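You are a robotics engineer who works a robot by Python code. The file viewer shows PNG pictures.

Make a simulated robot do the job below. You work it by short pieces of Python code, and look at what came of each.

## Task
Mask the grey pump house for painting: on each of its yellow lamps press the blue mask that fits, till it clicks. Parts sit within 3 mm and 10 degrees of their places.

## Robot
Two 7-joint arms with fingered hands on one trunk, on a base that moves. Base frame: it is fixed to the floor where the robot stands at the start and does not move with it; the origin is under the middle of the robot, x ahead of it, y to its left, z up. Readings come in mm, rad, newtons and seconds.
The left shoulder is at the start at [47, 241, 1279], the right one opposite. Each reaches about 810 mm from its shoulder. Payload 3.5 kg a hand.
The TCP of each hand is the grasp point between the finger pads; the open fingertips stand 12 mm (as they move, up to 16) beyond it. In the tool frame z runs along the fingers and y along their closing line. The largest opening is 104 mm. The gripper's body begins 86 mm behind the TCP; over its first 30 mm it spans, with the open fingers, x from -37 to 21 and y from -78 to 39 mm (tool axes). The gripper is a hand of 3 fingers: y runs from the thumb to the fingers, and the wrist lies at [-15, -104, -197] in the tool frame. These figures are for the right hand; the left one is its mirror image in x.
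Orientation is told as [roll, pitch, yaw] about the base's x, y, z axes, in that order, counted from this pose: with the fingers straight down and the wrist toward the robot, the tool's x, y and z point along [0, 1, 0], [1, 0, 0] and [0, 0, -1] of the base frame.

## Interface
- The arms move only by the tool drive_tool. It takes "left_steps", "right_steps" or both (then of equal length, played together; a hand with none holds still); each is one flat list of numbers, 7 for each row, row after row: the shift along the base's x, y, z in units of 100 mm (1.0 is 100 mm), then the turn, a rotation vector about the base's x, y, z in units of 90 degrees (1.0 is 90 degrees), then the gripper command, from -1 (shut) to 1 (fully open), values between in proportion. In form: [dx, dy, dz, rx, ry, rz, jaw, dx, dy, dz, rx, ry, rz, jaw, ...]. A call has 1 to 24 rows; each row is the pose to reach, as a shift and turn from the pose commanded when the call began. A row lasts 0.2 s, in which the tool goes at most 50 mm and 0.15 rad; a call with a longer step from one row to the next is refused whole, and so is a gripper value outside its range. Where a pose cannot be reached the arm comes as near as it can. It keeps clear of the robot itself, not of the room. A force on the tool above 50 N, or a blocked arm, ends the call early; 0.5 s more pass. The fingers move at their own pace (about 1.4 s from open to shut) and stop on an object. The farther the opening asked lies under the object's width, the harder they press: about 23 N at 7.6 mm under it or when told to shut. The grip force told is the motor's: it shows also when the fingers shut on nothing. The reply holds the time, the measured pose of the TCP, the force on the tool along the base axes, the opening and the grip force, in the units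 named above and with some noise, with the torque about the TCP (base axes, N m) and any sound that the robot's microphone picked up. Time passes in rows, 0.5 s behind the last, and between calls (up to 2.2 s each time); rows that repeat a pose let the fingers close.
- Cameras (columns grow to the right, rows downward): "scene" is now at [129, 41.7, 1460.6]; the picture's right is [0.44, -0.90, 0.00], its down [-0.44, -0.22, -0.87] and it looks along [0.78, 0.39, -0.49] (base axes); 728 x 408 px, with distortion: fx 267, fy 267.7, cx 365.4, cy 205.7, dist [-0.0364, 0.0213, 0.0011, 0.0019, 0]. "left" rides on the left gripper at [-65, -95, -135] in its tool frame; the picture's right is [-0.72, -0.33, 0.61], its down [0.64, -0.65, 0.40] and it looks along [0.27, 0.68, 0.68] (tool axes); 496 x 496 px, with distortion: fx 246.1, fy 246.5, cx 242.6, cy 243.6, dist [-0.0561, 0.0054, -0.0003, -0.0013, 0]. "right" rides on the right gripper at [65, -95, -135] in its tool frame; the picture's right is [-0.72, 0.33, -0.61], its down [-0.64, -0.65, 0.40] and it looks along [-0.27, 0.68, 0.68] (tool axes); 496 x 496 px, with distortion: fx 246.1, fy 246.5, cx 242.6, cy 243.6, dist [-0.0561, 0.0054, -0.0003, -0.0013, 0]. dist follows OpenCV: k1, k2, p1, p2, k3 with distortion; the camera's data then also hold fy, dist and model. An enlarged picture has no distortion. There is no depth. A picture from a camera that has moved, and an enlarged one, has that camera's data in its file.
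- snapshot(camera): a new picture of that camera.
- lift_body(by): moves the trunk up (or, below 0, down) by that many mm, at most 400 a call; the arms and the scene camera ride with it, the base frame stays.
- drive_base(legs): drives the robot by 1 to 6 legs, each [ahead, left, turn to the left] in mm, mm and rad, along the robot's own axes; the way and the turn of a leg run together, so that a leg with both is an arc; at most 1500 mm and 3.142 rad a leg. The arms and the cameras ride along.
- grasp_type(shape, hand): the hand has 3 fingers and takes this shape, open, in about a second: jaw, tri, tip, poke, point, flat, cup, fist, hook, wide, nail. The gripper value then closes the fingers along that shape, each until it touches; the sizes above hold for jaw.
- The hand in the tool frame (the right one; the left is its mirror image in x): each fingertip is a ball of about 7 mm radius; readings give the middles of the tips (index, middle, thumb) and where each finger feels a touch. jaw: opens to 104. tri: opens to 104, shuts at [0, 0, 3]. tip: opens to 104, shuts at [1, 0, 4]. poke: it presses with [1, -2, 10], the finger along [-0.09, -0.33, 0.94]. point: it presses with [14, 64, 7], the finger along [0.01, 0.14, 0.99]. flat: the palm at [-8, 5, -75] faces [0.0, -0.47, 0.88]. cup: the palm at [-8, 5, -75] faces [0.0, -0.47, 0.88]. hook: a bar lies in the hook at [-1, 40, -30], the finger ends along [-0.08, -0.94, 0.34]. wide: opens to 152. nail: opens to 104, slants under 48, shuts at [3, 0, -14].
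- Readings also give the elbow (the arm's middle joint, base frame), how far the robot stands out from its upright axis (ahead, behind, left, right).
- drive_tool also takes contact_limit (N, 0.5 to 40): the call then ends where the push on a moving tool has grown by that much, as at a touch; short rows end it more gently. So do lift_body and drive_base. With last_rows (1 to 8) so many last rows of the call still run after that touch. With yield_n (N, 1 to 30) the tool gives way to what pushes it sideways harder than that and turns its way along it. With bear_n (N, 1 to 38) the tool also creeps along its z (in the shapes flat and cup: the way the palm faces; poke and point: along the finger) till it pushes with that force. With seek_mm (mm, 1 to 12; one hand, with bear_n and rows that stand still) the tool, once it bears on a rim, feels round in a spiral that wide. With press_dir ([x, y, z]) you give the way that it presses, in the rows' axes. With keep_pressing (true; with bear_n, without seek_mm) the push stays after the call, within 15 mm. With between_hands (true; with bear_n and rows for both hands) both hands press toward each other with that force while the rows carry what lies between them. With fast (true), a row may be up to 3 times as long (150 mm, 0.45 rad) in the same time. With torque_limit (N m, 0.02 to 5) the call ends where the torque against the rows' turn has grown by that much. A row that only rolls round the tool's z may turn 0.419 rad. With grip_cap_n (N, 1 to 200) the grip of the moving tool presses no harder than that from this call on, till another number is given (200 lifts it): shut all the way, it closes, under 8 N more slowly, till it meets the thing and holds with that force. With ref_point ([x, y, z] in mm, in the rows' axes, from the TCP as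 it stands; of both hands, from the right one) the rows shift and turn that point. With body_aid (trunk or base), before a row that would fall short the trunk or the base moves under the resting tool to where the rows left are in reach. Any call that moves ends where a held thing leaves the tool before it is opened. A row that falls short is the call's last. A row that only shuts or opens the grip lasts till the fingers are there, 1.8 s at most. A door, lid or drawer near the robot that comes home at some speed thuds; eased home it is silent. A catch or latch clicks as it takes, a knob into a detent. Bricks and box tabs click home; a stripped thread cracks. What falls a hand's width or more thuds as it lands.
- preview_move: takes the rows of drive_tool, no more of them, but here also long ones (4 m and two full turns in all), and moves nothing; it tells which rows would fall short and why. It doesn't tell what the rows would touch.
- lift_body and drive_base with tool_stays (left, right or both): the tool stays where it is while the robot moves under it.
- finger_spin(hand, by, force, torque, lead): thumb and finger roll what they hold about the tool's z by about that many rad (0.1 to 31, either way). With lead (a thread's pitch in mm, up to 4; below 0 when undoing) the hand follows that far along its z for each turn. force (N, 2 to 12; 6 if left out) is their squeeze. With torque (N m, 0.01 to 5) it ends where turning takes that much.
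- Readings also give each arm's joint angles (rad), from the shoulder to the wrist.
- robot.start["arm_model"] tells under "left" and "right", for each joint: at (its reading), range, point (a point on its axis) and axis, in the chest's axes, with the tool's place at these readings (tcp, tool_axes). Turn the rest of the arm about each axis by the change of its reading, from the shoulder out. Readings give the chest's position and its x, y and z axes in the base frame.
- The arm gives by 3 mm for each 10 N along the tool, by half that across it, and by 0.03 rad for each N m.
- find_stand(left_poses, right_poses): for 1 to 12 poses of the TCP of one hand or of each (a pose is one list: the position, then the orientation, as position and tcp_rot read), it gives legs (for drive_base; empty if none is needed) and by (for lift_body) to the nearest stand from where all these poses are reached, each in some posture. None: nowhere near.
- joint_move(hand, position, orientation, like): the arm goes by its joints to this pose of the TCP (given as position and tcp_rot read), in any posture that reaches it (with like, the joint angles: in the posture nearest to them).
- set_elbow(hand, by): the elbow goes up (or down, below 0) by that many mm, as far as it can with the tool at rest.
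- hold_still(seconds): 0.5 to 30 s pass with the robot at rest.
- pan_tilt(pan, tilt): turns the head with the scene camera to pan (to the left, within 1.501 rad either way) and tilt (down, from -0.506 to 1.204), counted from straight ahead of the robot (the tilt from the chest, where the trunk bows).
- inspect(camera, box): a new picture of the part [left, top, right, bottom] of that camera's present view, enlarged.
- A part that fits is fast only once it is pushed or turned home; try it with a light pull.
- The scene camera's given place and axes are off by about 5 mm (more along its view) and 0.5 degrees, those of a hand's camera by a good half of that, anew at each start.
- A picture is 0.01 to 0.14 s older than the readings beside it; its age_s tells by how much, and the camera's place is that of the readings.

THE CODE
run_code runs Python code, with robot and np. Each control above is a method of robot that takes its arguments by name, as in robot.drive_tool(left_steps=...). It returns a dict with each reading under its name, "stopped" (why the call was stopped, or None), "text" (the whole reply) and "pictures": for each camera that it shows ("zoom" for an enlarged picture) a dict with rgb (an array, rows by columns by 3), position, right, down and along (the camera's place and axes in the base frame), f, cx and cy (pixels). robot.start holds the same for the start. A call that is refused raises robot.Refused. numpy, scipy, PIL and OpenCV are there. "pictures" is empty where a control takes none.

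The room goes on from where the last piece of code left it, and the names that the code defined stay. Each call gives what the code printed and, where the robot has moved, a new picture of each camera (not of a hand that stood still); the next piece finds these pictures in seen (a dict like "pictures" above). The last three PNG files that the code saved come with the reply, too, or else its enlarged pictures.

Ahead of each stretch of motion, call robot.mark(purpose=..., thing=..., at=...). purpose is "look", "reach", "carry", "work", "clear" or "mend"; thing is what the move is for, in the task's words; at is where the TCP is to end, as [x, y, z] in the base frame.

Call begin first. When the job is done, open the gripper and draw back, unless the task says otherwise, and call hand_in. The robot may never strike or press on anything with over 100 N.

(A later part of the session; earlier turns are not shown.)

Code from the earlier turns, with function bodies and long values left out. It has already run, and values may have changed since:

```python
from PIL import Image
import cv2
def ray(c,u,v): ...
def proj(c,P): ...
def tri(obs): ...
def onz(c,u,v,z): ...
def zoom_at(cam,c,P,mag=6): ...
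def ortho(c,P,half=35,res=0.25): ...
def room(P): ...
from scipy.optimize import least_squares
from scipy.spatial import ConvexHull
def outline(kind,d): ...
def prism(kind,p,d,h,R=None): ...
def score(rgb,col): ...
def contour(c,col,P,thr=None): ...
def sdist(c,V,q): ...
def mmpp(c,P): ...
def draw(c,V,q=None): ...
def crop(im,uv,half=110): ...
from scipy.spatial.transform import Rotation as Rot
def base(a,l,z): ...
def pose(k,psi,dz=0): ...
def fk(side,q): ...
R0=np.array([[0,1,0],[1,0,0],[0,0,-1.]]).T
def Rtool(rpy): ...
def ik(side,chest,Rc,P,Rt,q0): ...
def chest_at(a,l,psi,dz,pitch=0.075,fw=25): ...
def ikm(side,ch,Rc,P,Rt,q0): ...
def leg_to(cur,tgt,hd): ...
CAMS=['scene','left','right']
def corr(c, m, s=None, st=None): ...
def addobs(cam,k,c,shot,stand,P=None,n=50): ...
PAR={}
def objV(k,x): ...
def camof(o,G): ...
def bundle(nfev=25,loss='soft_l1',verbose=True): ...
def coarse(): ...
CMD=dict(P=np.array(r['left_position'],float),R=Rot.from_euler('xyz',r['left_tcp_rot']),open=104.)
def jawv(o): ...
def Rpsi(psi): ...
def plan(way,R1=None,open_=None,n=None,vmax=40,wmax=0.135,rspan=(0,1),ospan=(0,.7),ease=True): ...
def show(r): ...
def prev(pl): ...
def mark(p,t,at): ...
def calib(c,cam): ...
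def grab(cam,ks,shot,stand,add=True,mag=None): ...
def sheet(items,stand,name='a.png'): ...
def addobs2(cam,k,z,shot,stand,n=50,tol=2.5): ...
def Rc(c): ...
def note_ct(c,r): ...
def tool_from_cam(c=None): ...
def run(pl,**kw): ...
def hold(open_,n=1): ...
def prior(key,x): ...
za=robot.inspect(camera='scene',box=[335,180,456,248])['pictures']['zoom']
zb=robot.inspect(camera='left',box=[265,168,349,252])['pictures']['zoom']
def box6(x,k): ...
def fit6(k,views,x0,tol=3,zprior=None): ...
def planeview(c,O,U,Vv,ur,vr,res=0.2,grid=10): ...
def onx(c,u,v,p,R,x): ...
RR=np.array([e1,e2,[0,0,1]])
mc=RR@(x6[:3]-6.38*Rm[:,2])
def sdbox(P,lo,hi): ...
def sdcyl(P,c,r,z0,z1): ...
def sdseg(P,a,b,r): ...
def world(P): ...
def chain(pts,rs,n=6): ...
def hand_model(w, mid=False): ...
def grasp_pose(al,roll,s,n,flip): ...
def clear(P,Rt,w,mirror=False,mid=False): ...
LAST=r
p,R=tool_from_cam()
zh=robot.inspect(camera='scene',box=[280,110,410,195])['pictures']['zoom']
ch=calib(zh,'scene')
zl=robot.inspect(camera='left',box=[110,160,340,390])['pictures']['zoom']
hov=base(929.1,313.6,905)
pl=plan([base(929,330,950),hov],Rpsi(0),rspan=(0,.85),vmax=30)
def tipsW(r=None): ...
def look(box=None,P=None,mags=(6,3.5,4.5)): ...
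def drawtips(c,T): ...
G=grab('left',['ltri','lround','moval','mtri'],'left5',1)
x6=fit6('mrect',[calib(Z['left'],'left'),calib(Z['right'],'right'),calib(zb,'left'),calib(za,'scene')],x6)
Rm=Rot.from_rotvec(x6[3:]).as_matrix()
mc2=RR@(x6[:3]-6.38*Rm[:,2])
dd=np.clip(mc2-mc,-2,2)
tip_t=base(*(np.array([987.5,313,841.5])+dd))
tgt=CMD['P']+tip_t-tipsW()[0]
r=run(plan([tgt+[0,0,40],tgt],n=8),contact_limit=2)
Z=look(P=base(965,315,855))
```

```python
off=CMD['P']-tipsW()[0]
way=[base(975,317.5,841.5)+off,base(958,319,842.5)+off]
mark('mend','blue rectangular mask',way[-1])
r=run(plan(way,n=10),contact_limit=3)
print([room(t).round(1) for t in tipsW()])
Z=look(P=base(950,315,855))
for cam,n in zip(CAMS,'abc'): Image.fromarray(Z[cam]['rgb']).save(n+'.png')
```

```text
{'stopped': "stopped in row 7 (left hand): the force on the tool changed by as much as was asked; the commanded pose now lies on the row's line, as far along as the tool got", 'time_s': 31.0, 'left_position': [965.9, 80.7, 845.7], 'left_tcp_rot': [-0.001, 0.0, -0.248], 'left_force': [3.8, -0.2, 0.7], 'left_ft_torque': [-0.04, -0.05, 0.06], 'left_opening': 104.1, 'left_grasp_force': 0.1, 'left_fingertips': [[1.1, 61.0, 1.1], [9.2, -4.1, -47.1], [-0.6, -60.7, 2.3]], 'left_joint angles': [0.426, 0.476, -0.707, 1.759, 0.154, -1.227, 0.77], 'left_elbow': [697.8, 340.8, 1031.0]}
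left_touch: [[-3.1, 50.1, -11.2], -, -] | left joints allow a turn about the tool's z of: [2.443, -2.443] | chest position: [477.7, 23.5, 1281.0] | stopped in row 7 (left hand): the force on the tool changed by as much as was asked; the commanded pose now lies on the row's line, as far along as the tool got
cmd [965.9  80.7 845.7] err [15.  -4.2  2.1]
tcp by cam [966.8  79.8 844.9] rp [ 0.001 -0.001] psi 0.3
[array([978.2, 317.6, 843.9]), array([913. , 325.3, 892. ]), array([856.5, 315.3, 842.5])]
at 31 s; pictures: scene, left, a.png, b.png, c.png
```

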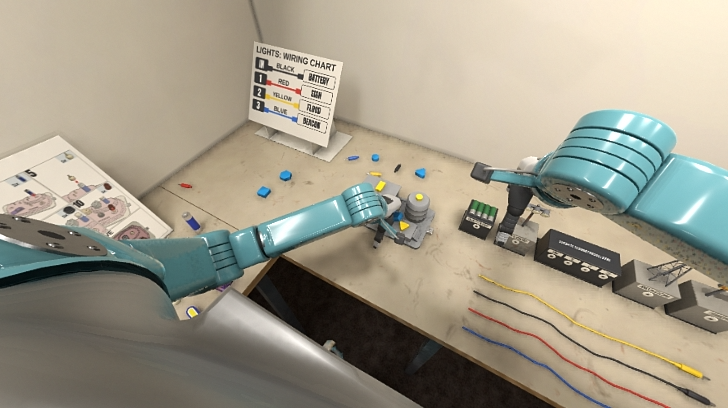

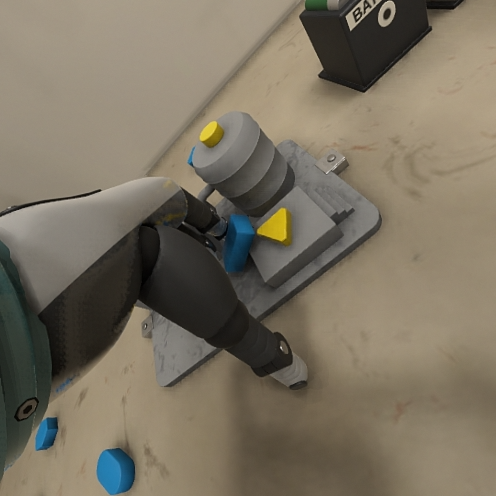

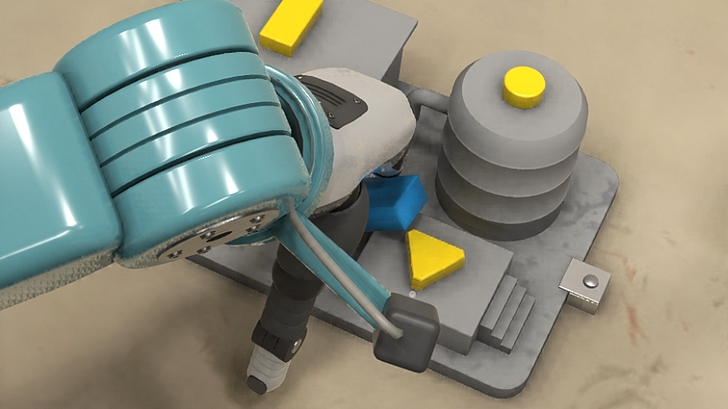

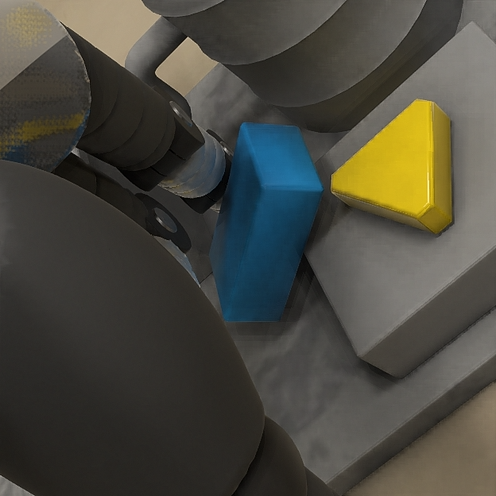

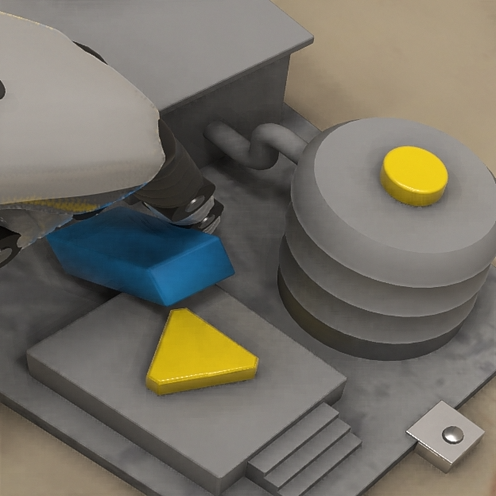

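```python
cL,cR,cS=calib(Z['left'],'left'),calib(Z['right'],'right'),calib(Z['scene'],'scene')
pts=dict(topC=[(cL,241,124),(cR,218,237)],topD=[(cL,262,188),(cR,146,266)],botC=[(cL,299,127),(cR,234,272)],botD=[(cL,322,190),(cR,167,305)],botA=[(cL,279,320),(cR,66,276)],topA=[(cL,225,320),(cR,47,236)])
Q={}
for n,o in pts.items():
    P,e=tri(o);Q[n]=P;print(n,room(P).round(1),e)
Vm=prism('rect',[0,0,0,0],PAR['o','mrect'][4:6],PAR['o','mrect'][6])
A=np.array([Vm[0],Vm[3],Vm[4],Vm[7],Vm[6],Vm[2]]);B=np.array(list(Q.values()))
rot,_=Rot.align_vectors(B-B.mean(0),A-A.mean(0));x0=np.r_[B.mean(0)-rot.apply(A.mean(0)),rot.as_rotvec()]
x6=fit6('mrect',[cL,cR,cS],x0,tol=1.6);Rm=Rot.from_rotvec(x6[3:]).as_matrix()
print(RR@(x6[:3]-6.38*Rm[:,2]),(RR@Rm).T)
print(np.array([room(v) for v in box6(x6,'mrect')]).round(1))
p,R=tool_from_cam();T=p+R@[-3.1,50.1,-11.2];print('touch',room(T),Rm.T@(T-x6[:3]))
print('corner in mask',Rm.T@(base(964.3,307.3,847.5)-x6[:3]))
```

```text
topC [965.7 298.4 869.2] [0.4, 0.4]
topD [943.9 300.3 871.2] [0.9, 0.9]
botC [964.3 290.8 858.9] [0.7, 0.7]
botD [942.  292.2 861.4] [0.4, 0.4]
botA [939.6 322.  841.8] [0.4, 0.4]
topA [943.3 331.  849.4] [0.6, 0.6]
fit med 0.18 [120, 138, 132]
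[953.994 311.022 853.622] [[ 0.021 -0.822  0.569]
 [ 0.996 -0.033 -0.084]
 [ 0.088  0.568  0.818]]
[[966.2 298.  869.2]
 [965.4 330.6 846.6]
 [942.9 331.3 848.5]
 [943.7 298.7 871.1]
 [965.1 290.7 858.7]
 [964.3 323.3 836.2]
 [941.7 324.1 838.1]
 [942.6 291.5 860.6]]
touch [967.308 313.328 856.169] [-0.174 12.968 -1.812]
corner in mask [ -0.21   10.903 -12.595]
at 31 s; pictures: a.png
```

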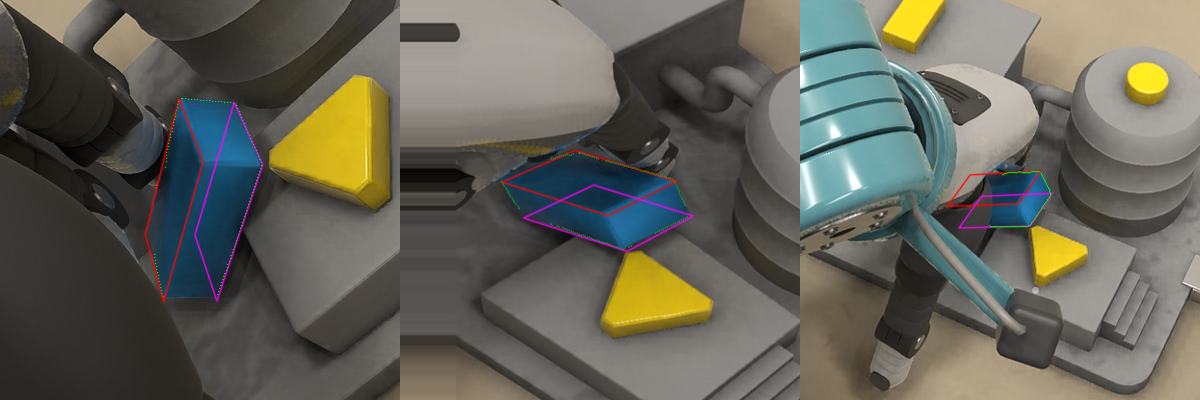

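```python
w1=CMD['P']+base(0.5,6.5,-4.3);w2=w1+base(4.5,0,0)
rows=[(w1-CMD['P'])*t for t in (.2,.4,.6,.8,1)]+[w1-CMD['P']+(w2-w1)*t for t in (.25,.5,.75,1)]
rows=np.array([np.r_[d/100,0,0,0,1] for d in rows])
mark('mend','blue rectangular mask',w2)
r=run((rows,dict(P=w2,R=CMD['R'],open=104.)))
print([room(t).round(1) for t in tipsW()])
Z=look(P=base(950,315,855))
cL,cR,cS=calib(Z['left'],'left'),calib(Z['right'],'right'),calib(Z['scene'],'scene')
Image.fromarray(np.hstack([Z['left']['rgb'],Z['right']['rgb']])).save('b.png')
Image.fromarray(Z['scene']['rgb']).save('c.png')
x6n=fit6('mrect',[cL,cR,cS],x6+np.r_[base(0,6.5,-4.3),0,0,0],tol=4);Rm=Rot.from_rotvec(x6n[3:]).as_matrix()
print(RR@(x6n[:3]-6.38*Rm[:,2]),(RR@Rm).T)
print(np.array([room(v) for v in box6(x6n,'mrect')]).round(1))
```

```text
{'stopped': None, 'time_s': 33.4, 'left_position': [974.5, 85.1, 841.0], 'left_tcp_rot': [-0.003, -0.007, -0.247], 'left_force': [6.0, -2.2, 4.6], 'left_ft_torque': [-0.05, -0.09, -0.01], 'left_opening': 97.6, 'left_grasp_force': 0.1, 'left_fingertips': [[0.1, 49.4, 5.1], [9.2, -4.1, -47.1], [-0.6, -60.7, 2.3]], 'left_joint angles': [0.429, 0.482, -0.7, 1.733, 0.162, -1.194, 0.757], 'left_elbow': [698.3, 342.2, 1028.3]}
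left_touch: [[-3.8, 42.6, -10.9], -, -] | left joints allow a turn about the tool's z of: [2.269, -2.269] | chest position: [477.7, 23.2, 1281.0]
cmd [972.4  85.8 841.4] err [ 2.1 -0.7 -0.4]
tcp by cam [973.8  83.5 841.3] rp [-0.    -0.009] psi -0.0
[array([972.6, 321.6, 836.6]), array([918.6, 330.7, 888.3]), array([862.5, 320.9, 838.4])]
fit med 0.13 [118, 68, 138]
[957.797 313.467 847.307] [[ 0.028 -0.673  0.739]
 [ 1.     0.024 -0.017]
 [-0.006  0.74   0.673]]
[[969.6 305.1 866.1]
 [968.5 331.8 836.8]
 [945.9 331.2 837.1]
 [947.  304.6 866.4]
 [969.7 295.7 857.5]
 [968.6 322.3 828.2]
 [946.  321.8 828.5]
 [947.1 295.1 857.8]]
at 34 s; pictures: scene, left, b.png, c.png, a.png
```

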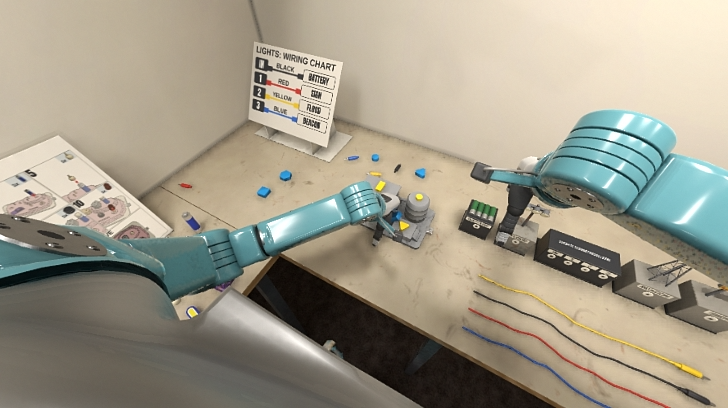

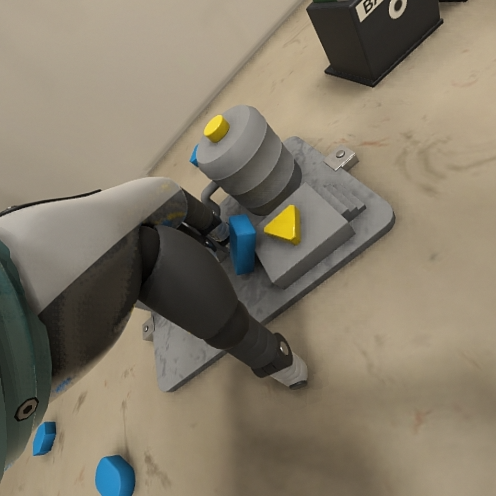

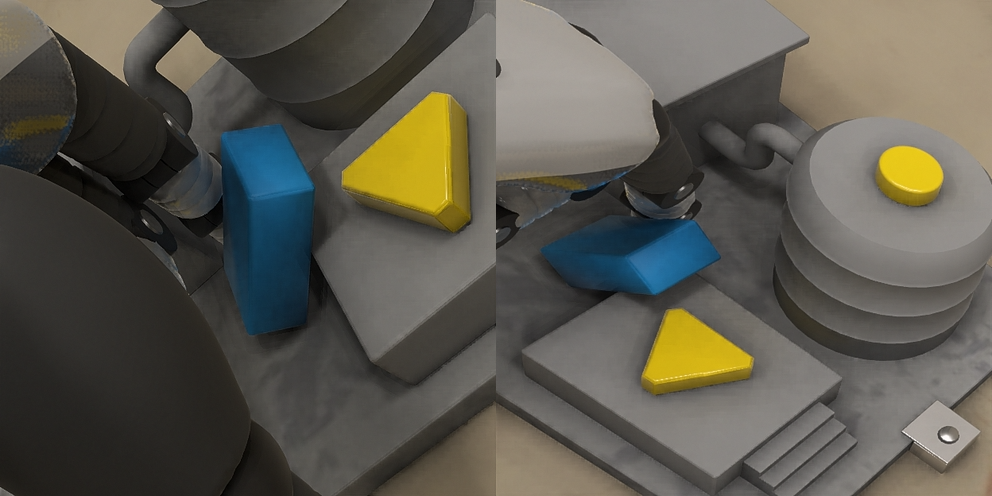

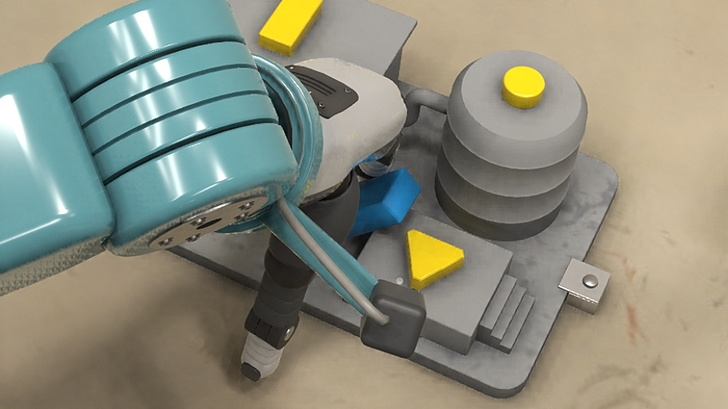

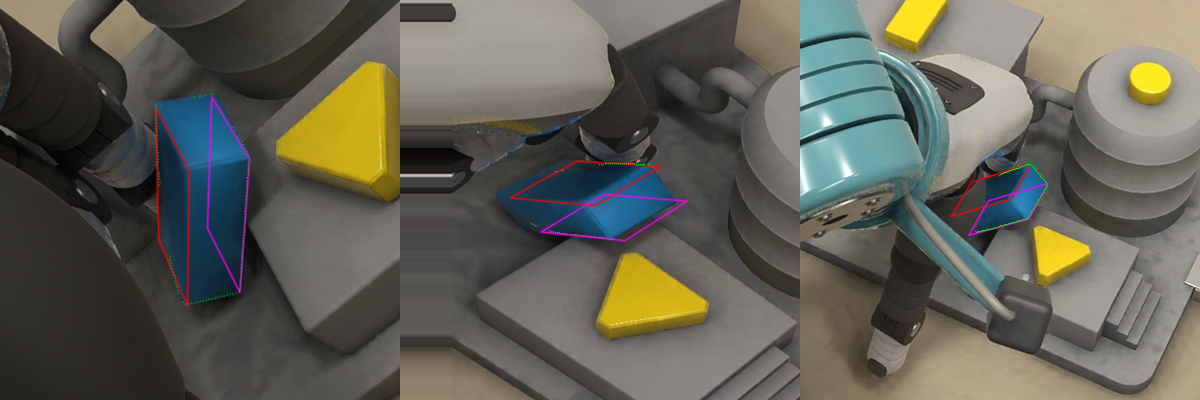

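```python
def pose_from(pts,cams,tol=1.6):
    Q={}
    for n,o in pts.items():
        P,e=tri(o);Q[n]=P;print(n,room(P).round(1),e)
    ix=dict(topC=0,topB=1,topA=2,topD=3,botC=4,botB=5,botA=6,botD=7)
    A=np.array([Vm[ix[n]] for n in Q]);B=np.array(list(Q.values()))
    rot,_=Rot.align_vectors(B-B.mean(0),A-A.mean(0));x0=np.r_[B.mean(0)-rot.apply(A.mean(0)),rot.as_rotvec()]
    x=fit6('mrect',cams,x0,tol=tol);Rm=Rot.from_rotvec(x[3:]).as_matrix()
    print(RR@(x[:3]-6.38*Rm[:,2]),(RR@Rm).T);print(np.array([room(v) for v in box6(x,'mrect')]).round(1));return x
x6=pose_from(dict(topC=[(cL,220,131),(cR,200,219)],topD=[(cL,248,196),(cR,130,260)],botC=[(cL,281,125),(cR,223,256)],botD=[(cL,314,189),(cR,156,294)],botA=[(cL,304,325),(cR,74,288)],topA=[(cL,250,334),(cR,45,248)]),[cL,cR,cS])
Rm=Rot.from_rotvec(x6[3:]).as_matrix()
p,R=tool_from_cam();T=p+R@[-3.8,42.6,-10.9];print('touch',room(T),Rm.T@(T-x6[:3]),'ball',Rm.T@(tipsW()[0]-x6[:3]))
print('corner in mask',Rm.T@(base(964.3,307.3,847.5)-x6[:3]))
print(LAST['text'])
Image.fromarray(np.hstack([drawtips(cL,tipsW()[:1]),drawtips(cR,tipsW()[:1])])).save('b.png')
```

```text
topC [966.2 304.1 870.6] [1.1, 1.1]
topD [941.5 303.  873.7] [0.6, 0.6]
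botC [964.8 294.7 861.9] [1.3, 1.3]
botD [941.5 294.6 864. ] [1.1, 1.1]
botA [940.3 320.2 835.4] [0.7, 0.7]
topA [942.8 330.7 842. ] [1.4, 1.4]
fit med 0.18 [66, 112, 118]
[954.042 312.348 852.165] [[-0.008 -0.633  0.774]
 [ 1.    -0.024 -0.009]
 [ 0.024  0.774  0.633]]
[[965.4 304.5 871.4]
 [965.7 329.6 840.8]
 [943.  330.1 841. ]
 [942.7 305.  871.6]
 [965.  294.6 863.3]
 [965.4 319.7 832.7]
 [942.7 320.2 832.9]
 [942.4 295.1 863.6]]
touch [965.207 317.587 851.976] [-3.554 11.037 -2.175] ball [-18.43   17.991  -9.089]
corner in mask [ -0.496  10.417 -12.99 ]
time_s: 33.4
left_position: [974.5, 85.1, 841.0]
left_tcp_rot: [-0.003, -0.007, -0.247]
left_force: [6.0, -2.2, 4.6]
left_ft_torque: [-0.05, -0.09, -0.01]
left_opening: 97.6
left_grasp_force: 0.1
left_shape: tip
left_fingertips: [[0.1, 49.4, 5.1], [9.2, -4.1, -47.1], [-0.6, -60.7, 2.3]]
left_touch: [[-3.8, 42.6, -10.9], -, -]
left_joint angles: [0.429, 0.482, -0.7, 1.733, 0.162, -1.194, 0.757]
left_elbow: [698.3, 342.2, 1028.3]
right_position: [888.6, -130.6, 1080.6]
right_tcp_rot: [0.0, 0.001, -0.248]
right_force: [0.1, 0.7, 0.0]
right_ft_torque: [0.02, 0.02, -0.03]
right_opening: 103.7
right_grasp_force: 0.0
right_shape: jaw
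right_fingertips: [[6.3, 58.9, 3.3], [-11.2, 58.5, 4.3], [0.5, -59.1, 2.5]]
right_joint angles: [1.354, 0.391, -1.265, 2.014, -2.405, 1.789, -1.754]
right_elbow: [688.0, -368.8, 1206.3]
left joints allow a turn about the tool's z of: [2.269, -2.269]
trunk travel left (down, up): [-375.0, 379.0]
robot x, y, heading: [452.2, 29.9, -0.244]
stands out: [552.0, 240.0, 439.0, 393.0]
chest position: [477.7, 23.2, 1281.0]
chest axes: [[0.9666, -0.2449, -0.0755], [0.2456, 0.9694, 0.0002], [0.0731, -0.0187, 0.9971]]
head pan, tilt: [0.499, 0.899]
at 36 s; pictures: a.png, b.png
```

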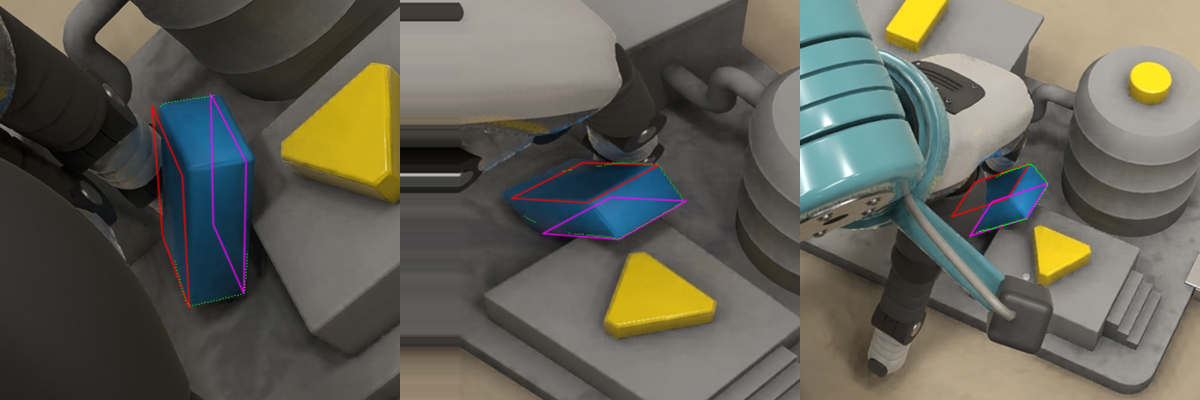

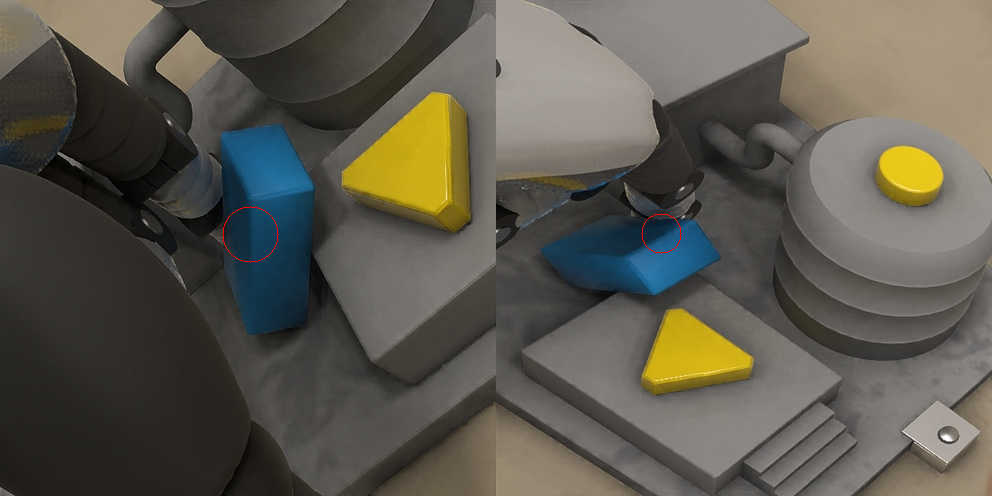

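```python
mark('mend','blue rectangular mask',CMD['P'])
r=robot.grasp_type(shape='tip',hand='left');LAST=r;show(r)
print([room(t).round(1) for t in tipsW()])
Z=look(P=base(950,315,855))
cL,cR,cS=calib(Z['left'],'left'),calib(Z['right'],'right'),calib(Z['scene'],'scene')
Image.fromarray(np.hstack([Z['left']['rgb'],Z['right']['rgb']])).save('b.png')
Image.fromarray(Z['scene']['rgb']).save('c.png')
```

```text
{'stopped': None, 'time_s': 36.6, 'left_position': [972.8, 84.6, 838.5], 'left_tcp_rot': [-0.001, 0.003, -0.247], 'left_force': [0.1, -0.2, -0.5], 'left_ft_torque': [-0.03, 0.02, 0.01], 'left_opening': 96.3, 'left_grasp_force': 0.1, 'left_fingertips': [[0.5, 59.2, 1.9], [9.2, -4.1, -47.1], [-0.6, -60.7, 2.3]], 'left_joint angles': [0.428, 0.482, -0.703, 1.73, 0.166, -1.197, 0.757], 'left_elbow': [699.0, 342.4, 1030.9]}
chest position: [477.5, 23.4, 1281.0]
[array([979.2, 322.4, 837.6]), array([915.9, 331. , 886.7]), array([859.3, 321.2, 837.4])]
at 37 s; pictures: scene, b.png, c.png
```

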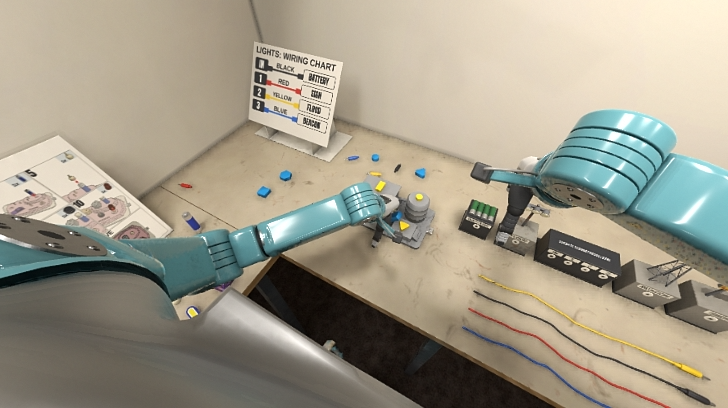

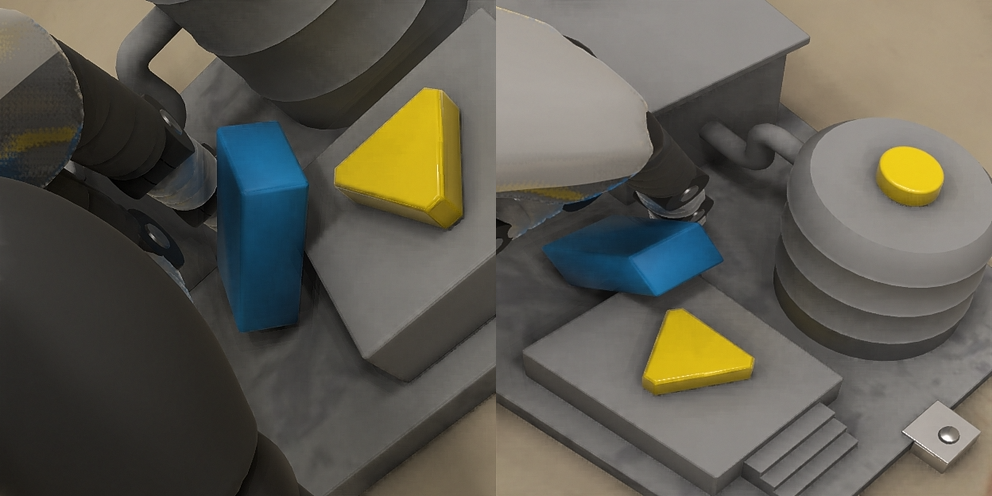

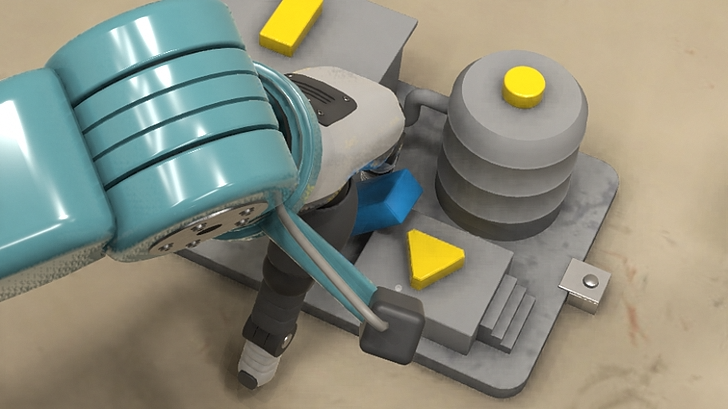

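```python
x6=pose_from(dict(topC=[(cL,217,126),(cR,204,221)],topD=[(cL,241,196),(cR,131,260)],botC=[(cL,278,122),(cR,227,259)],botD=[(cL,307,187),(cR,158,295)],botA=[(cL,298,324),(cR,76,289)],topA=[(cL,239,331),(cR,47,249)]),[cL,cR,cS],tol=2.5)
Rm=Rot.from_rotvec(x6[3:]).as_matrix();mc=RR@(x6[:3]-6.38*Rm[:,2]);Ar=RR@Rm
def hand_model(w,mid=False):
    d=(w-16)/42.
    I=chain([[0,w,4-2*d],[-3,29.5+26.5*d**.9,-7.5-10.5*d],[-4,38.5+10.5*d**.7,-28-12*d],[-6,31,-76]],[7,7.5,8.5,9])
    T=chain([[0,-w,3],[0,-26.5-25*d,-21],[2,-35-7*d,-55],[2,-27,-88]],[7.3,9,12,14])
    M=chain([[9,-4,-47],[10,4,-32],[11,33,-33],[11,31,-78]],[7,7.5,8.5,9])
    parts=[I,T,M]
    return np.vstack([a for a,b in parts]),np.concatenate([b for a,b in parts])
for roll in (-15,-8,0,8):
    for s in (0,3,6):
        P,Rt=grasp_pose(0,np.radians(roll),s,0,0)
        print(roll,s,P.round(1),Rt[:,2].round(2),[(w,round(float(clear(P,Rt,w)[0]),1),clear(P,Rt,w)[1]) for w in (23,16.5)])
```

```text
topC [965.8 303.  872. ] [0.8, 0.8]
topD [941.5 303.3 874.3] [0.2, 0.2]
botC [964.5 293.8 862.7] [0.7, 0.7]
botD [941.3 294.5 865. ] [0.6, 0.6]
botA [939.8 319.8 837.1] [0.1, 0.1]
topA [941.1 329.3 846.6] [0.4, 0.4]
fit med 0.17 [151, 91, 134]
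[953.855 311.698 853.304] [[-0.022 -0.672  0.74 ]
 [ 0.998 -0.057 -0.022]
 [ 0.057  0.738  0.672]]
[[965.1 302.4 872. ]
 [966.  329.1 842.7]
 [943.4 330.4 843.2]
 [942.5 303.7 872.5]
 [964.3 293.  863.4]
 [965.2 319.6 834.1]
 [942.6 320.9 834.6]
 [941.7 294.3 863.9]]
-15 0 [954.  313.6 856.4] [-0.04 -0.26 -0.97] [(23, -7.3, 'roof'), (16.5, -7.3, 'roof')]
-15 3 [954.  311.5 858.6] [-0.04 -0.26 -0.97] [(23, -4.7, 'roof'), (16.5, -4.7, 'roof')]
-15 6 [953.9 309.5 860.9] [-0.04 -0.26 -0.97] [(23, -1.8, 'roof'), (16.5, -1.8, 'roof')]
-8 0 [954.  313.2 856.6] [-0.03 -0.14 -0.99] [(23, -2.8, 'roof'), (16.5, -2.8, 'roof')]
-8 3 [953.9 311.2 858.9] [-0.03 -0.14 -0.99] [(23, -0.0, 'roof'), (16.5, -0.0, 'roof')]
-8 6 [953.9 309.1 861.1] [-0.03 -0.14 -0.99] [(23, -0.6, 'tank'), (16.5, 0.1, 'tank')]
0 0 [954.  312.7 856.8] [-0.02  0.   -1.  ] [(23, -1.2, 'tank'), (16.5, -0.2, 'tank')]
0 3 [953.9 310.7 859. ] [-0.02  0.   -1.  ] [(23, -3.1, 'tank'), (16.5, -2.1, 'tank')]
0 6 [953.9 308.7 861.2] [-0.02  0.   -1.  ] [(23, -5.0, 'tank'), (16.5, -4.0, 'tank')]
8 0 [954.  312.2 856.9] [-0.01  0.14 -0.99] [(23, -6.0, 'tank'), (16.5, -5.2, 'tank')]
8 3 [953.9 310.2 859.1] [-0.01  0.14 -0.99] [(23, -7.4, 'tank'), (16.5, -6.0, 'tank')]
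8 6 [953.8 308.2 861.3] [-0.01  0.14 -0.99] [(23, -9.2, 'tank'), (16.5, -7.8, 'tank')]
at 37 s; pictures: a.png
```

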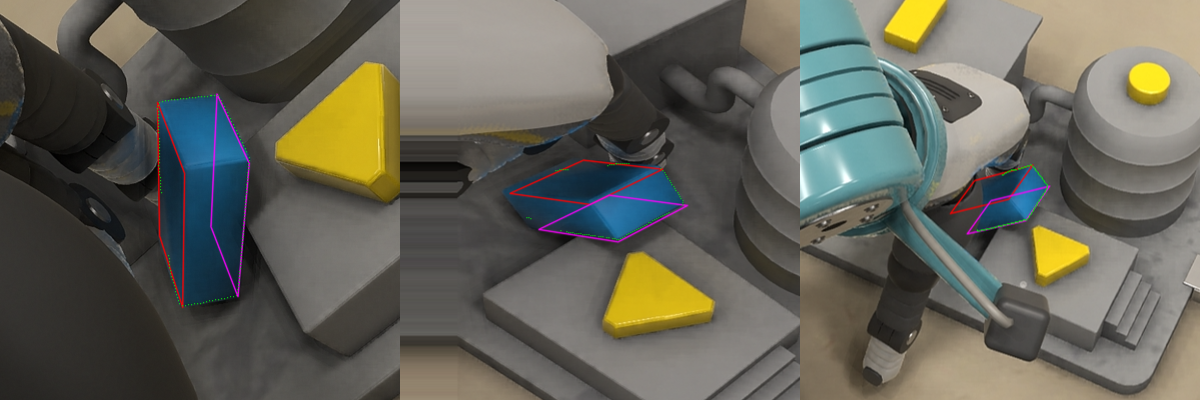

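```python
def shotfix(z,cam,ks,stand=1):
    # small image-plane correction of one shot from the lamps seen in it
    cc=corr(z,PAR['m',cam],None,PAR['st',stand]);qs={}
    for k in ks:
        X=PAR['o',k];q=contour(cc,'y' if k[0]=='l' else 'b',X[:3]);h=ConvexHull(q).equations;d=(q@h[:,:2].T+h[:,2]).max(1);q=q[d>-1.5]
        qs[k]=q[abs(sdist(cc,objV(k,X),q)*mmpp(cc,X))<3]
    def f(s):
        c=corr(z,PAR['m',cam],s,PAR['st',stand])
        return np.concatenate([(sdist(c,objV(k,PAR['o',k]),q)+PAR['b',cam][0 if k[0]=='l' else 1])/2 for k,q in qs.items()]+[s/np.array([.5,.5,.3,1.5,1.5,1.5])])
    s=least_squares(f,np.zeros(6),loss='soft_l1').x;print(cam,'shot',s.round(2));return corr(z,PAR['m',cam],s,PAR['st',stand])
cL=shotfix(Z['left'],'left',['ltri']);cR=shotfix(Z['right'],'right',['ltri','lround']);cS=shotfix(Z['scene'],'scene',['ltri','lround'])
x6=pose_from(dict(topC=[(cL,217,126),(cR,204,221)],topD=[(cL,241,196),(cR,131,260)],botC=[(cL,278,122),(cR,227,259)],botD=[(cL,307,187),(cR,158,295)],botA=[(cL,298,324),(cR,76,289)],topA=[(cL,239,331),(cR,47,249)]),[cL,cR,cS],tol=3.5)
Rm=Rot.from_rotvec(x6[3:]).as_matrix();mc=RR@(x6[:3]-6.38*Rm[:,2]);Ar=RR@Rm
def gp(psi,lean,roll,s,n):
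    Rt=(Rot.from_euler('z',psi,degrees=True)*Rot.from_euler('y',-lean,degrees=True)*Rot.from_euler('x',roll,degrees=True)).as_matrix()@R0
    return mc+s*Ar[:,0]+n*Ar[:,2]-Rt@[0,0,3.5],Rt
out=[]
for psi in (-12,-8,-4,0,4):
  for lean in (0,4,8,12):
    for roll in (-16,-12,-8,-4,0):
      for s in (2,5,8,11):
        P,Rt=gp(psi,lean,roll,s,0);no=18.3*(Rt[:,1]@Ar[:,2]);mis=np.degrees(np.arccos(Rt[:,1]@Ar[:,1]))
        if abs(no)>2.1 or mis>14: continue
        c=min(clear(P,Rt,22)[:2],clear(P,Rt,16.5)[:2]);out.append((round(float(c[0]),1),c[1],psi,lean,roll,s,round(float(no),1),round(float(mis))))
for o in sorted(out,reverse=True)[:14]:print(o)
```

```text
left shot [-0.28  0.82 -0.29 -1.11 -0.32  0.05]
right shot [-0.26 -0.03  0.91  0.5   2.09 -0.44]
scene shot [-0.08 -0.07 -0.13  0.59 -0.27  1.51]
topC [968.  304.  869.5] [0.0, 0.0]
topD [943.7 304.5 871.4] [0.6, 0.6]
botC [967.  294.8 859.7] [0.1, 0.1]
botD [943.8 295.7 861.6] [0.1, 0.1]
botA [942.6 321.7 832.5] [0.8, 0.8]
topA [943.5 331.1 842.9] [0.5, 0.5]
fit med 0.14 [152, 143, 133]
[955.183 312.937 851.49 ] [[ 0.03  -0.697  0.717]
 [ 0.999 -0.01  -0.052]
 [ 0.044  0.717  0.696]]
[[967.4 303.6 869.5]
 [966.2 331.2 841.1]
 [943.6 331.4 842.3]
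 [944.8 303.8 870.7]
 [966.8 294.4 860.7]
 [965.6 322.  832.3]
 [943.  322.3 833.4]
 [944.2 294.7 861.8]]
(1.9, 'roof', 0, 4, -16, 11, 1.7, 7)
(1.4, 'roof', 4, 0, -12, 11, 1.7, 5)
(1.1, 'tank', 4, 0, -8, 11, 1.7, 5)
(1.1, 'tank', 0, 4, -12, 11, 1.7, 7)
(0.9, 'roof', 4, 0, -8, 8, 1.7, 5)
(0.9, 'plat', 0, 4, -8, 8, 1.7, 7)
(0.9, 'plat', 0, 4, -12, 8, 1.7, 7)
(0.8, 'tank', 4, 0, -4, 8, 1.7, 5)
(0.6, 'tank', -4, 8, -16, 11, 1.7, 12)
(0.6, 'tank', -4, 4, -12, 8, 0.8, 8)
(0.4, 'tank', 0, 0, -12, 11, 0.8, 3)
(0.4, 'roof', 0, 0, -16, 11, 0.8, 3)
(0.3, 'tank', 0, 0, -8, 8, 0.8, 3)
(0.3, 'plat', 4, 0, 0, 5, 1.7, 5)
at 37 s; pictures: a.png
```

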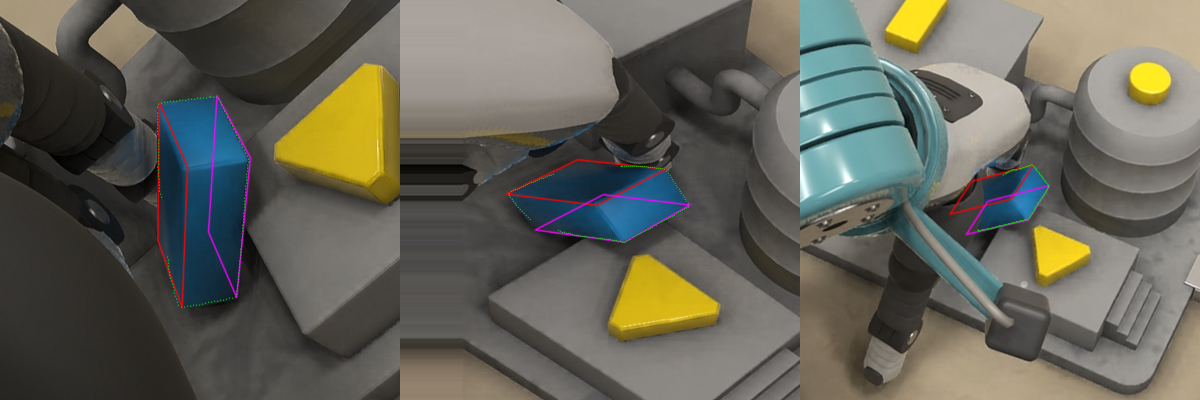

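```python
def clear2(P,Rt,w):
    H,Rr=hand_model(w);W=H@Rt.T+P;d={k:(v-Rr).min() for k,v in world(W).items() if k!='plate'}
    m=(sdbox((W-mc)@Ar,[-19.8,-11.3,-6.4],[19.8,11.3,6.4])-Rr).min();k=min(d,key=d.get);return round(float(d[k]),1),k,round(float(m),1)
Pf,Rf=gp(0,4,-16,11,0);print(Pf)
p,R=tool_from_cam();Pc=room(p);Rcur=RR@R
def tipz(w): return 4-2*(w-16)/42.
tip0=room(tipsW()[0]);tipf=Pf+Rf@[0,22.5,tipz(22.5)];print(tip0,tipf)
rv=Rot.from_matrix(Rf@Rcur.T).as_rotvec();path=[]
N=18
for i in range(1,N+1):
    t=i/N;w=59+(22.5-59)*t;Rt=Rot.from_rotvec(rv*t).as_matrix()@Rcur
    tz=min(1,t*1.25);tl=t
    tip=np.array([tip0[0]+(tipf[0]-tip0[0])*t+1.5*np.sin(np.pi*t),tip0[1]+(tipf[1]-tip0[1])*tl,tip0[2]+(tipf[2]-tip0[2])*tz])
    P=tip-Rt@[0,w,tipz(w)];path.append((P,Rt,w));print(i,round(w,1),tip.round(1),clear2(P,Rt,w))
```

```text
[955.281 306.236 862.728]
[979.36  322.301 837.785] [977.973 305.218 860.759]
1 57.0 [979.5 321.4 839.4] (5.7, 'roof', 4.0)
2 54.9 [979.7 320.4 841. ] (5.8, 'roof', 5.0)
3 52.9 [979.9 319.5 842.6] (5.3, 'roof', 5.8)
4 50.9 [980.  318.5 844.2] (3.4, 'roof', 6.4)
5 48.9 [980.1 317.6 845.8] (1.1, 'roof', 6.9)
6 46.8 [980.2 316.6 847.4] (-1.0, 'roof', 6.9)
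7 44.8 [980.2 315.7 849. ] (-2.8, 'roof', 6.8)
8 42.8 [980.2 314.7 850.5] (-4.4, 'roof', 6.7)
9 40.8 [980.2 313.8 852.1] (-5.5, 'roof', 6.6)
10 38.7 [980.1 312.8 853.7] (-4.9, 'roof', 6.4)
11 36.7 [979.9 311.9 855.3] (-3.6, 'roof', 6.2)
12 34.7 [979.7 310.9 856.9] (-2.1, 'roof', 6.0)
13 32.6 [979.5 310.  858.5] (-0.7, 'roof', 5.7)
14 30.6 [979.2 309.  860.1] (0.8, 'roof', 5.3)
15 28.6 [979.  308.1 860.8] (1.5, 'roof', 5.0)
16 26.6 [978.6 307.1 860.8] (1.6, 'roof', 4.7)
17 24.5 [978.3 306.2 860.8] (1.7, 'roof', 4.4)
18 22.5 [978.  305.2 860.8] (1.9, 'tank', 3.8)
at 39 s; pictures: none, as the robot has not moved
```

```python
def mkpath(v,N=18):
    path=[]
    for i in range(1,N+1):
        t=i/N;w=59+(22.5-59)*t;Rt=Rot.from_rotvec(rv*t**v[0]).as_matrix()@Rcur
        tz=1-(1-t)**v[1];tl=1-(1-t)**v[2]
        tip=np.array([tip0[0]+(tipf[0]-tip0[0])*t+v[3]*np.sin(np.pi*t**v[4]),tip0[1]+(tipf[1]-tip0[1])*tl,tip0[2]+(tipf[2]-tip0[2])*tz+v[5]*np.sin(np.pi*t)])
        path.append((tip-Rt@[0,w,tipz(w)],Rt,w,tip))
    return path
rng=np.random.default_rng(0);best=None
for it in range(500):
    v=rng.uniform([1,1,1,0,.5,0],[4,4,4,5,1.5,8]);cs=[clear2(*q[:3]) for q in mkpath(v)]
    sc=sum(np.exp(-min(c[0],c[2]-2)/1.2) for c in cs)
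    if best is None or sc<best[0]:best=(sc,v)
path=mkpath(best[1]);print(best)
for q in path:print(round(q[2],1),q[3].round(1),clear2(*q[:3]))
```

```text
(np.float64(1.0958329116353693), array([2.22 , 3.73 , 1.129, 4.114, 0.915, 6.638]))
57.0 [980.2 321.2 843.3] (6.3, 'roof', 5.3)
54.9 [980.9 320.2 848.2] (5.6, 'roof', 6.8)
52.9 [981.5 319.1 852.4] (3.4, 'roof', 7.7)
50.9 [982.  318.1 856. ] (2.7, 'roof', 8.3)
48.9 [982.4 317.  859. ] (3.3, 'roof', 8.7)
46.8 [982.7 316.  861.4] (4.6, 'roof', 9.1)
44.8 [982.8 315.  863.3] (6.0, 'roof', 9.3)
42.8 [982.8 314.  864.7] (7.3, 'roof', 9.3)
40.8 [982.8 313.  865.7] (6.9, 'tank', 9.2)
38.7 [982.6 312.1 866.2] (6.0, 'tank', 8.9)
36.7 [982.3 311.1 866.3] (5.2, 'tank', 8.4)
34.7 [981.8 310.2 866.1] (4.5, 'tank', 7.9)
32.6 [981.3 309.2 865.7] (3.9, 'tank', 7.2)
30.6 [980.8 308.3 864.9] (3.4, 'tank', 6.6)
28.6 [980.1 307.5 864. ] (2.9, 'tank', 6.0)
26.6 [979.4 306.6 863. ] (2.5, 'tank', 5.4)
24.5 [978.7 305.9 861.9] (2.1, 'tank', 4.7)
22.5 [978.  305.2 860.8] (1.9, 'tank', 3.8)
at 39 s; pictures: none, as the robot has not moved
```

```python
def rows_from(path,p,R):
    rows=[np.r_[(P-p)/100,Rot.from_matrix(Rt@R.T).as_rotvec()/(np.pi/2),jawv(o)] for P,Rt,o in path]
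    P,Rt,o=path[-1];return np.array(rows),dict(P=P.copy(),R=Rot.from_matrix(Rt@R0.T),open=o)
p,R=tool_from_cam()
pl=rows_from([(RR.T@P,RR.T@Rt,2*w-14) for P,Rt,w,_ in path],p,R)
pv=prev(pl)
if 'every row is in reach' in pv['text']:
    mark('mend','blue rectangular mask',pl[1]['P'])
    r=run(pl,contact_limit=3)
    print([room(t).round(1) for t in tipsW()])
    print([(Rm.T@(t-x6[:3])).round(1) for t in tipsW()])
    Z=look(P=base(955,310,860))
    Image.fromarray(np.hstack([drawtips(calib(Z[c],c),tipsW()[[0,2]]) for c in ('left','right')])).save('b.png')
    Image.fromarray(Z['scene']['rgb']).save('c.png')
```

```text
18 rows: every row is in reach
left fingertips at the last pose, as now bent (base frame): [[1058.0, 46.0, 863.0], [1001.0, 84.0, 903.0], [944.0, 75.0, 855.0]]
{'stopped': None, 'time_s': 45.2, 'left_position': [1002.7, 61.1, 860.8], 'left_tcp_rot': [-0.281, -0.069, -0.246], 'left_force': [0.4, 0.1, 1.5], 'left_ft_torque': [0.01, -0.04, -0.02], 'left_opening': 28.9, 'left_grasp_force': 0.0, 'left_fingertips': [[0.3, 21.9, 4.9], [9.5, -3.9, -48.2], [0.4, -24.5, 2.9]], 'left_joint angles': [0.429, 0.49, -0.588, 1.655, 0.401, -0.946, 0.698], 'left_elbow': [702.5, 345.6, 1031.5]}
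left joints allow a turn about the tool's z of: [1.92, -2.443] | chest position: [477.5, 23.3, 1281.0]
cmd [1001.3   60.8  862.7] err [ 1.4  0.3 -1.9]
tcp by cam [1001.7   61.5  861.6] rp [-0.278 -0.07 ] psi 0.0
[array([977.7, 306. , 858.3]), array([948.5, 329.4, 904.9]), array([931.2, 306.6, 856.9])]
[array([10.4, 22.2, -5.7]), array([26.6, -9.6, 42.3]), array([  7.6, -24.1,  -8.2])]
at 45 s; pictures: scene, left, b.png, c.png
```

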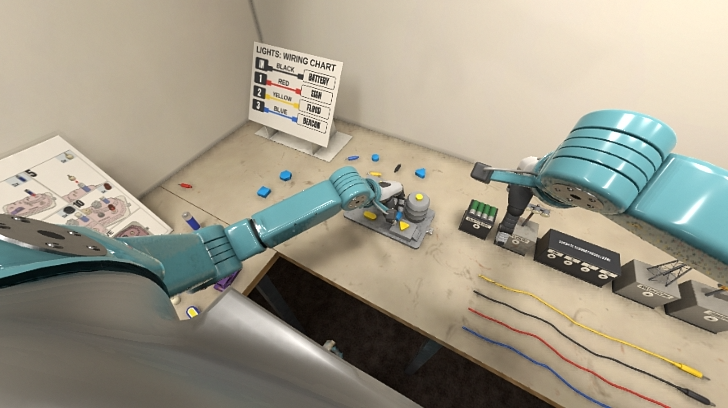

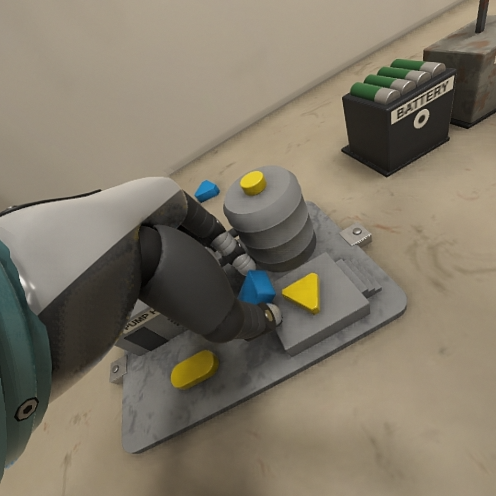

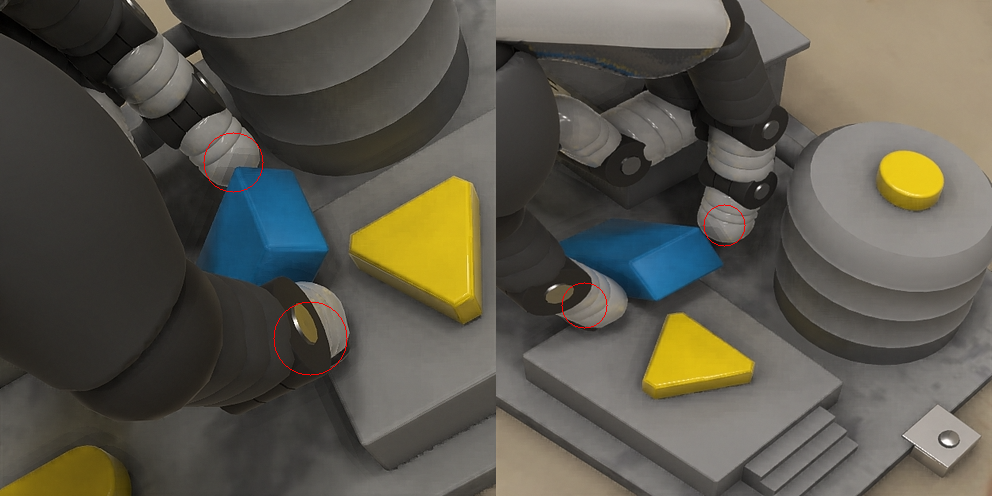

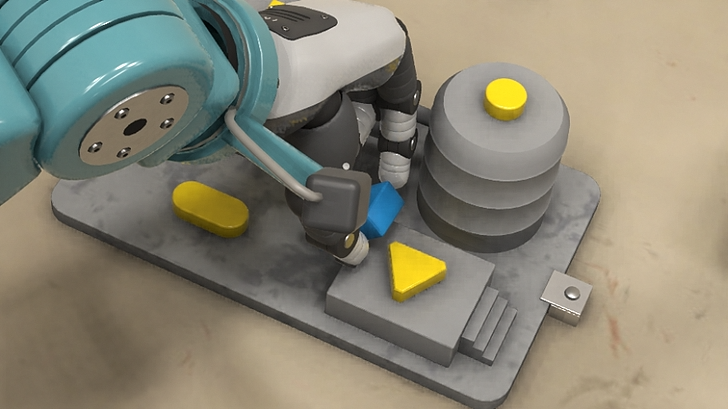

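```python
mark('mend','blue rectangular mask',CMD['P'])
r=run(hold(10),grip_cap_n=7)
print([room(t).round(1) for t in tipsW()])
Z=look(P=base(955,310,860))
Image.fromarray(np.hstack([drawtips(calib(Z[c],c),tipsW()[[0,2]]) for c in ('left','right')])).save('b.png')
Image.fromarray(Z['scene']['rgb']).save('c.png')
```

```text
{'stopped': None, 'time_s': 46.5, 'left_position': [1002.8, 61.2, 860.9], 'left_tcp_rot': [-0.281, -0.069, -0.246], 'left_force': [-0.1, 0.5, -0.1], 'left_ft_torque': [0.02, 0.01, -0.03], 'left_opening': 18.1, 'left_grasp_force': 6.5, 'left_fingertips': [[0.5, 15.7, 4.1], [8.5, -3.5, -52.6], [0.2, -18.5, 2.7]], 'left_joint angles': [0.429, 0.49, -0.588, 1.655, 0.401, -0.948, 0.698], 'left_elbow': [702.5, 345.6, 1031.5]}
left_mean force: [0.19, -0.23, 0.21] | left_touch: [[-0.2, 11.0, 3.7], -, [0.4, -12.3, 3.1]] | left joints allow a turn about the tool's z of: [1.92, -2.443] | chest position: [477.5, 23.4, 1281.0]
cmd [1001.3   60.8  862.7] err [ 1.5  0.4 -1.8]
tcp by cam [1001.8   61.5  861.5] rp [-0.278 -0.071] psi 0.0
[array([971.6, 306.4, 858.6]), array([948.7, 329.7, 909.4]), array([937.3, 306.5, 857.6])]
at 47 s; pictures: scene, left, b.png, c.png
```

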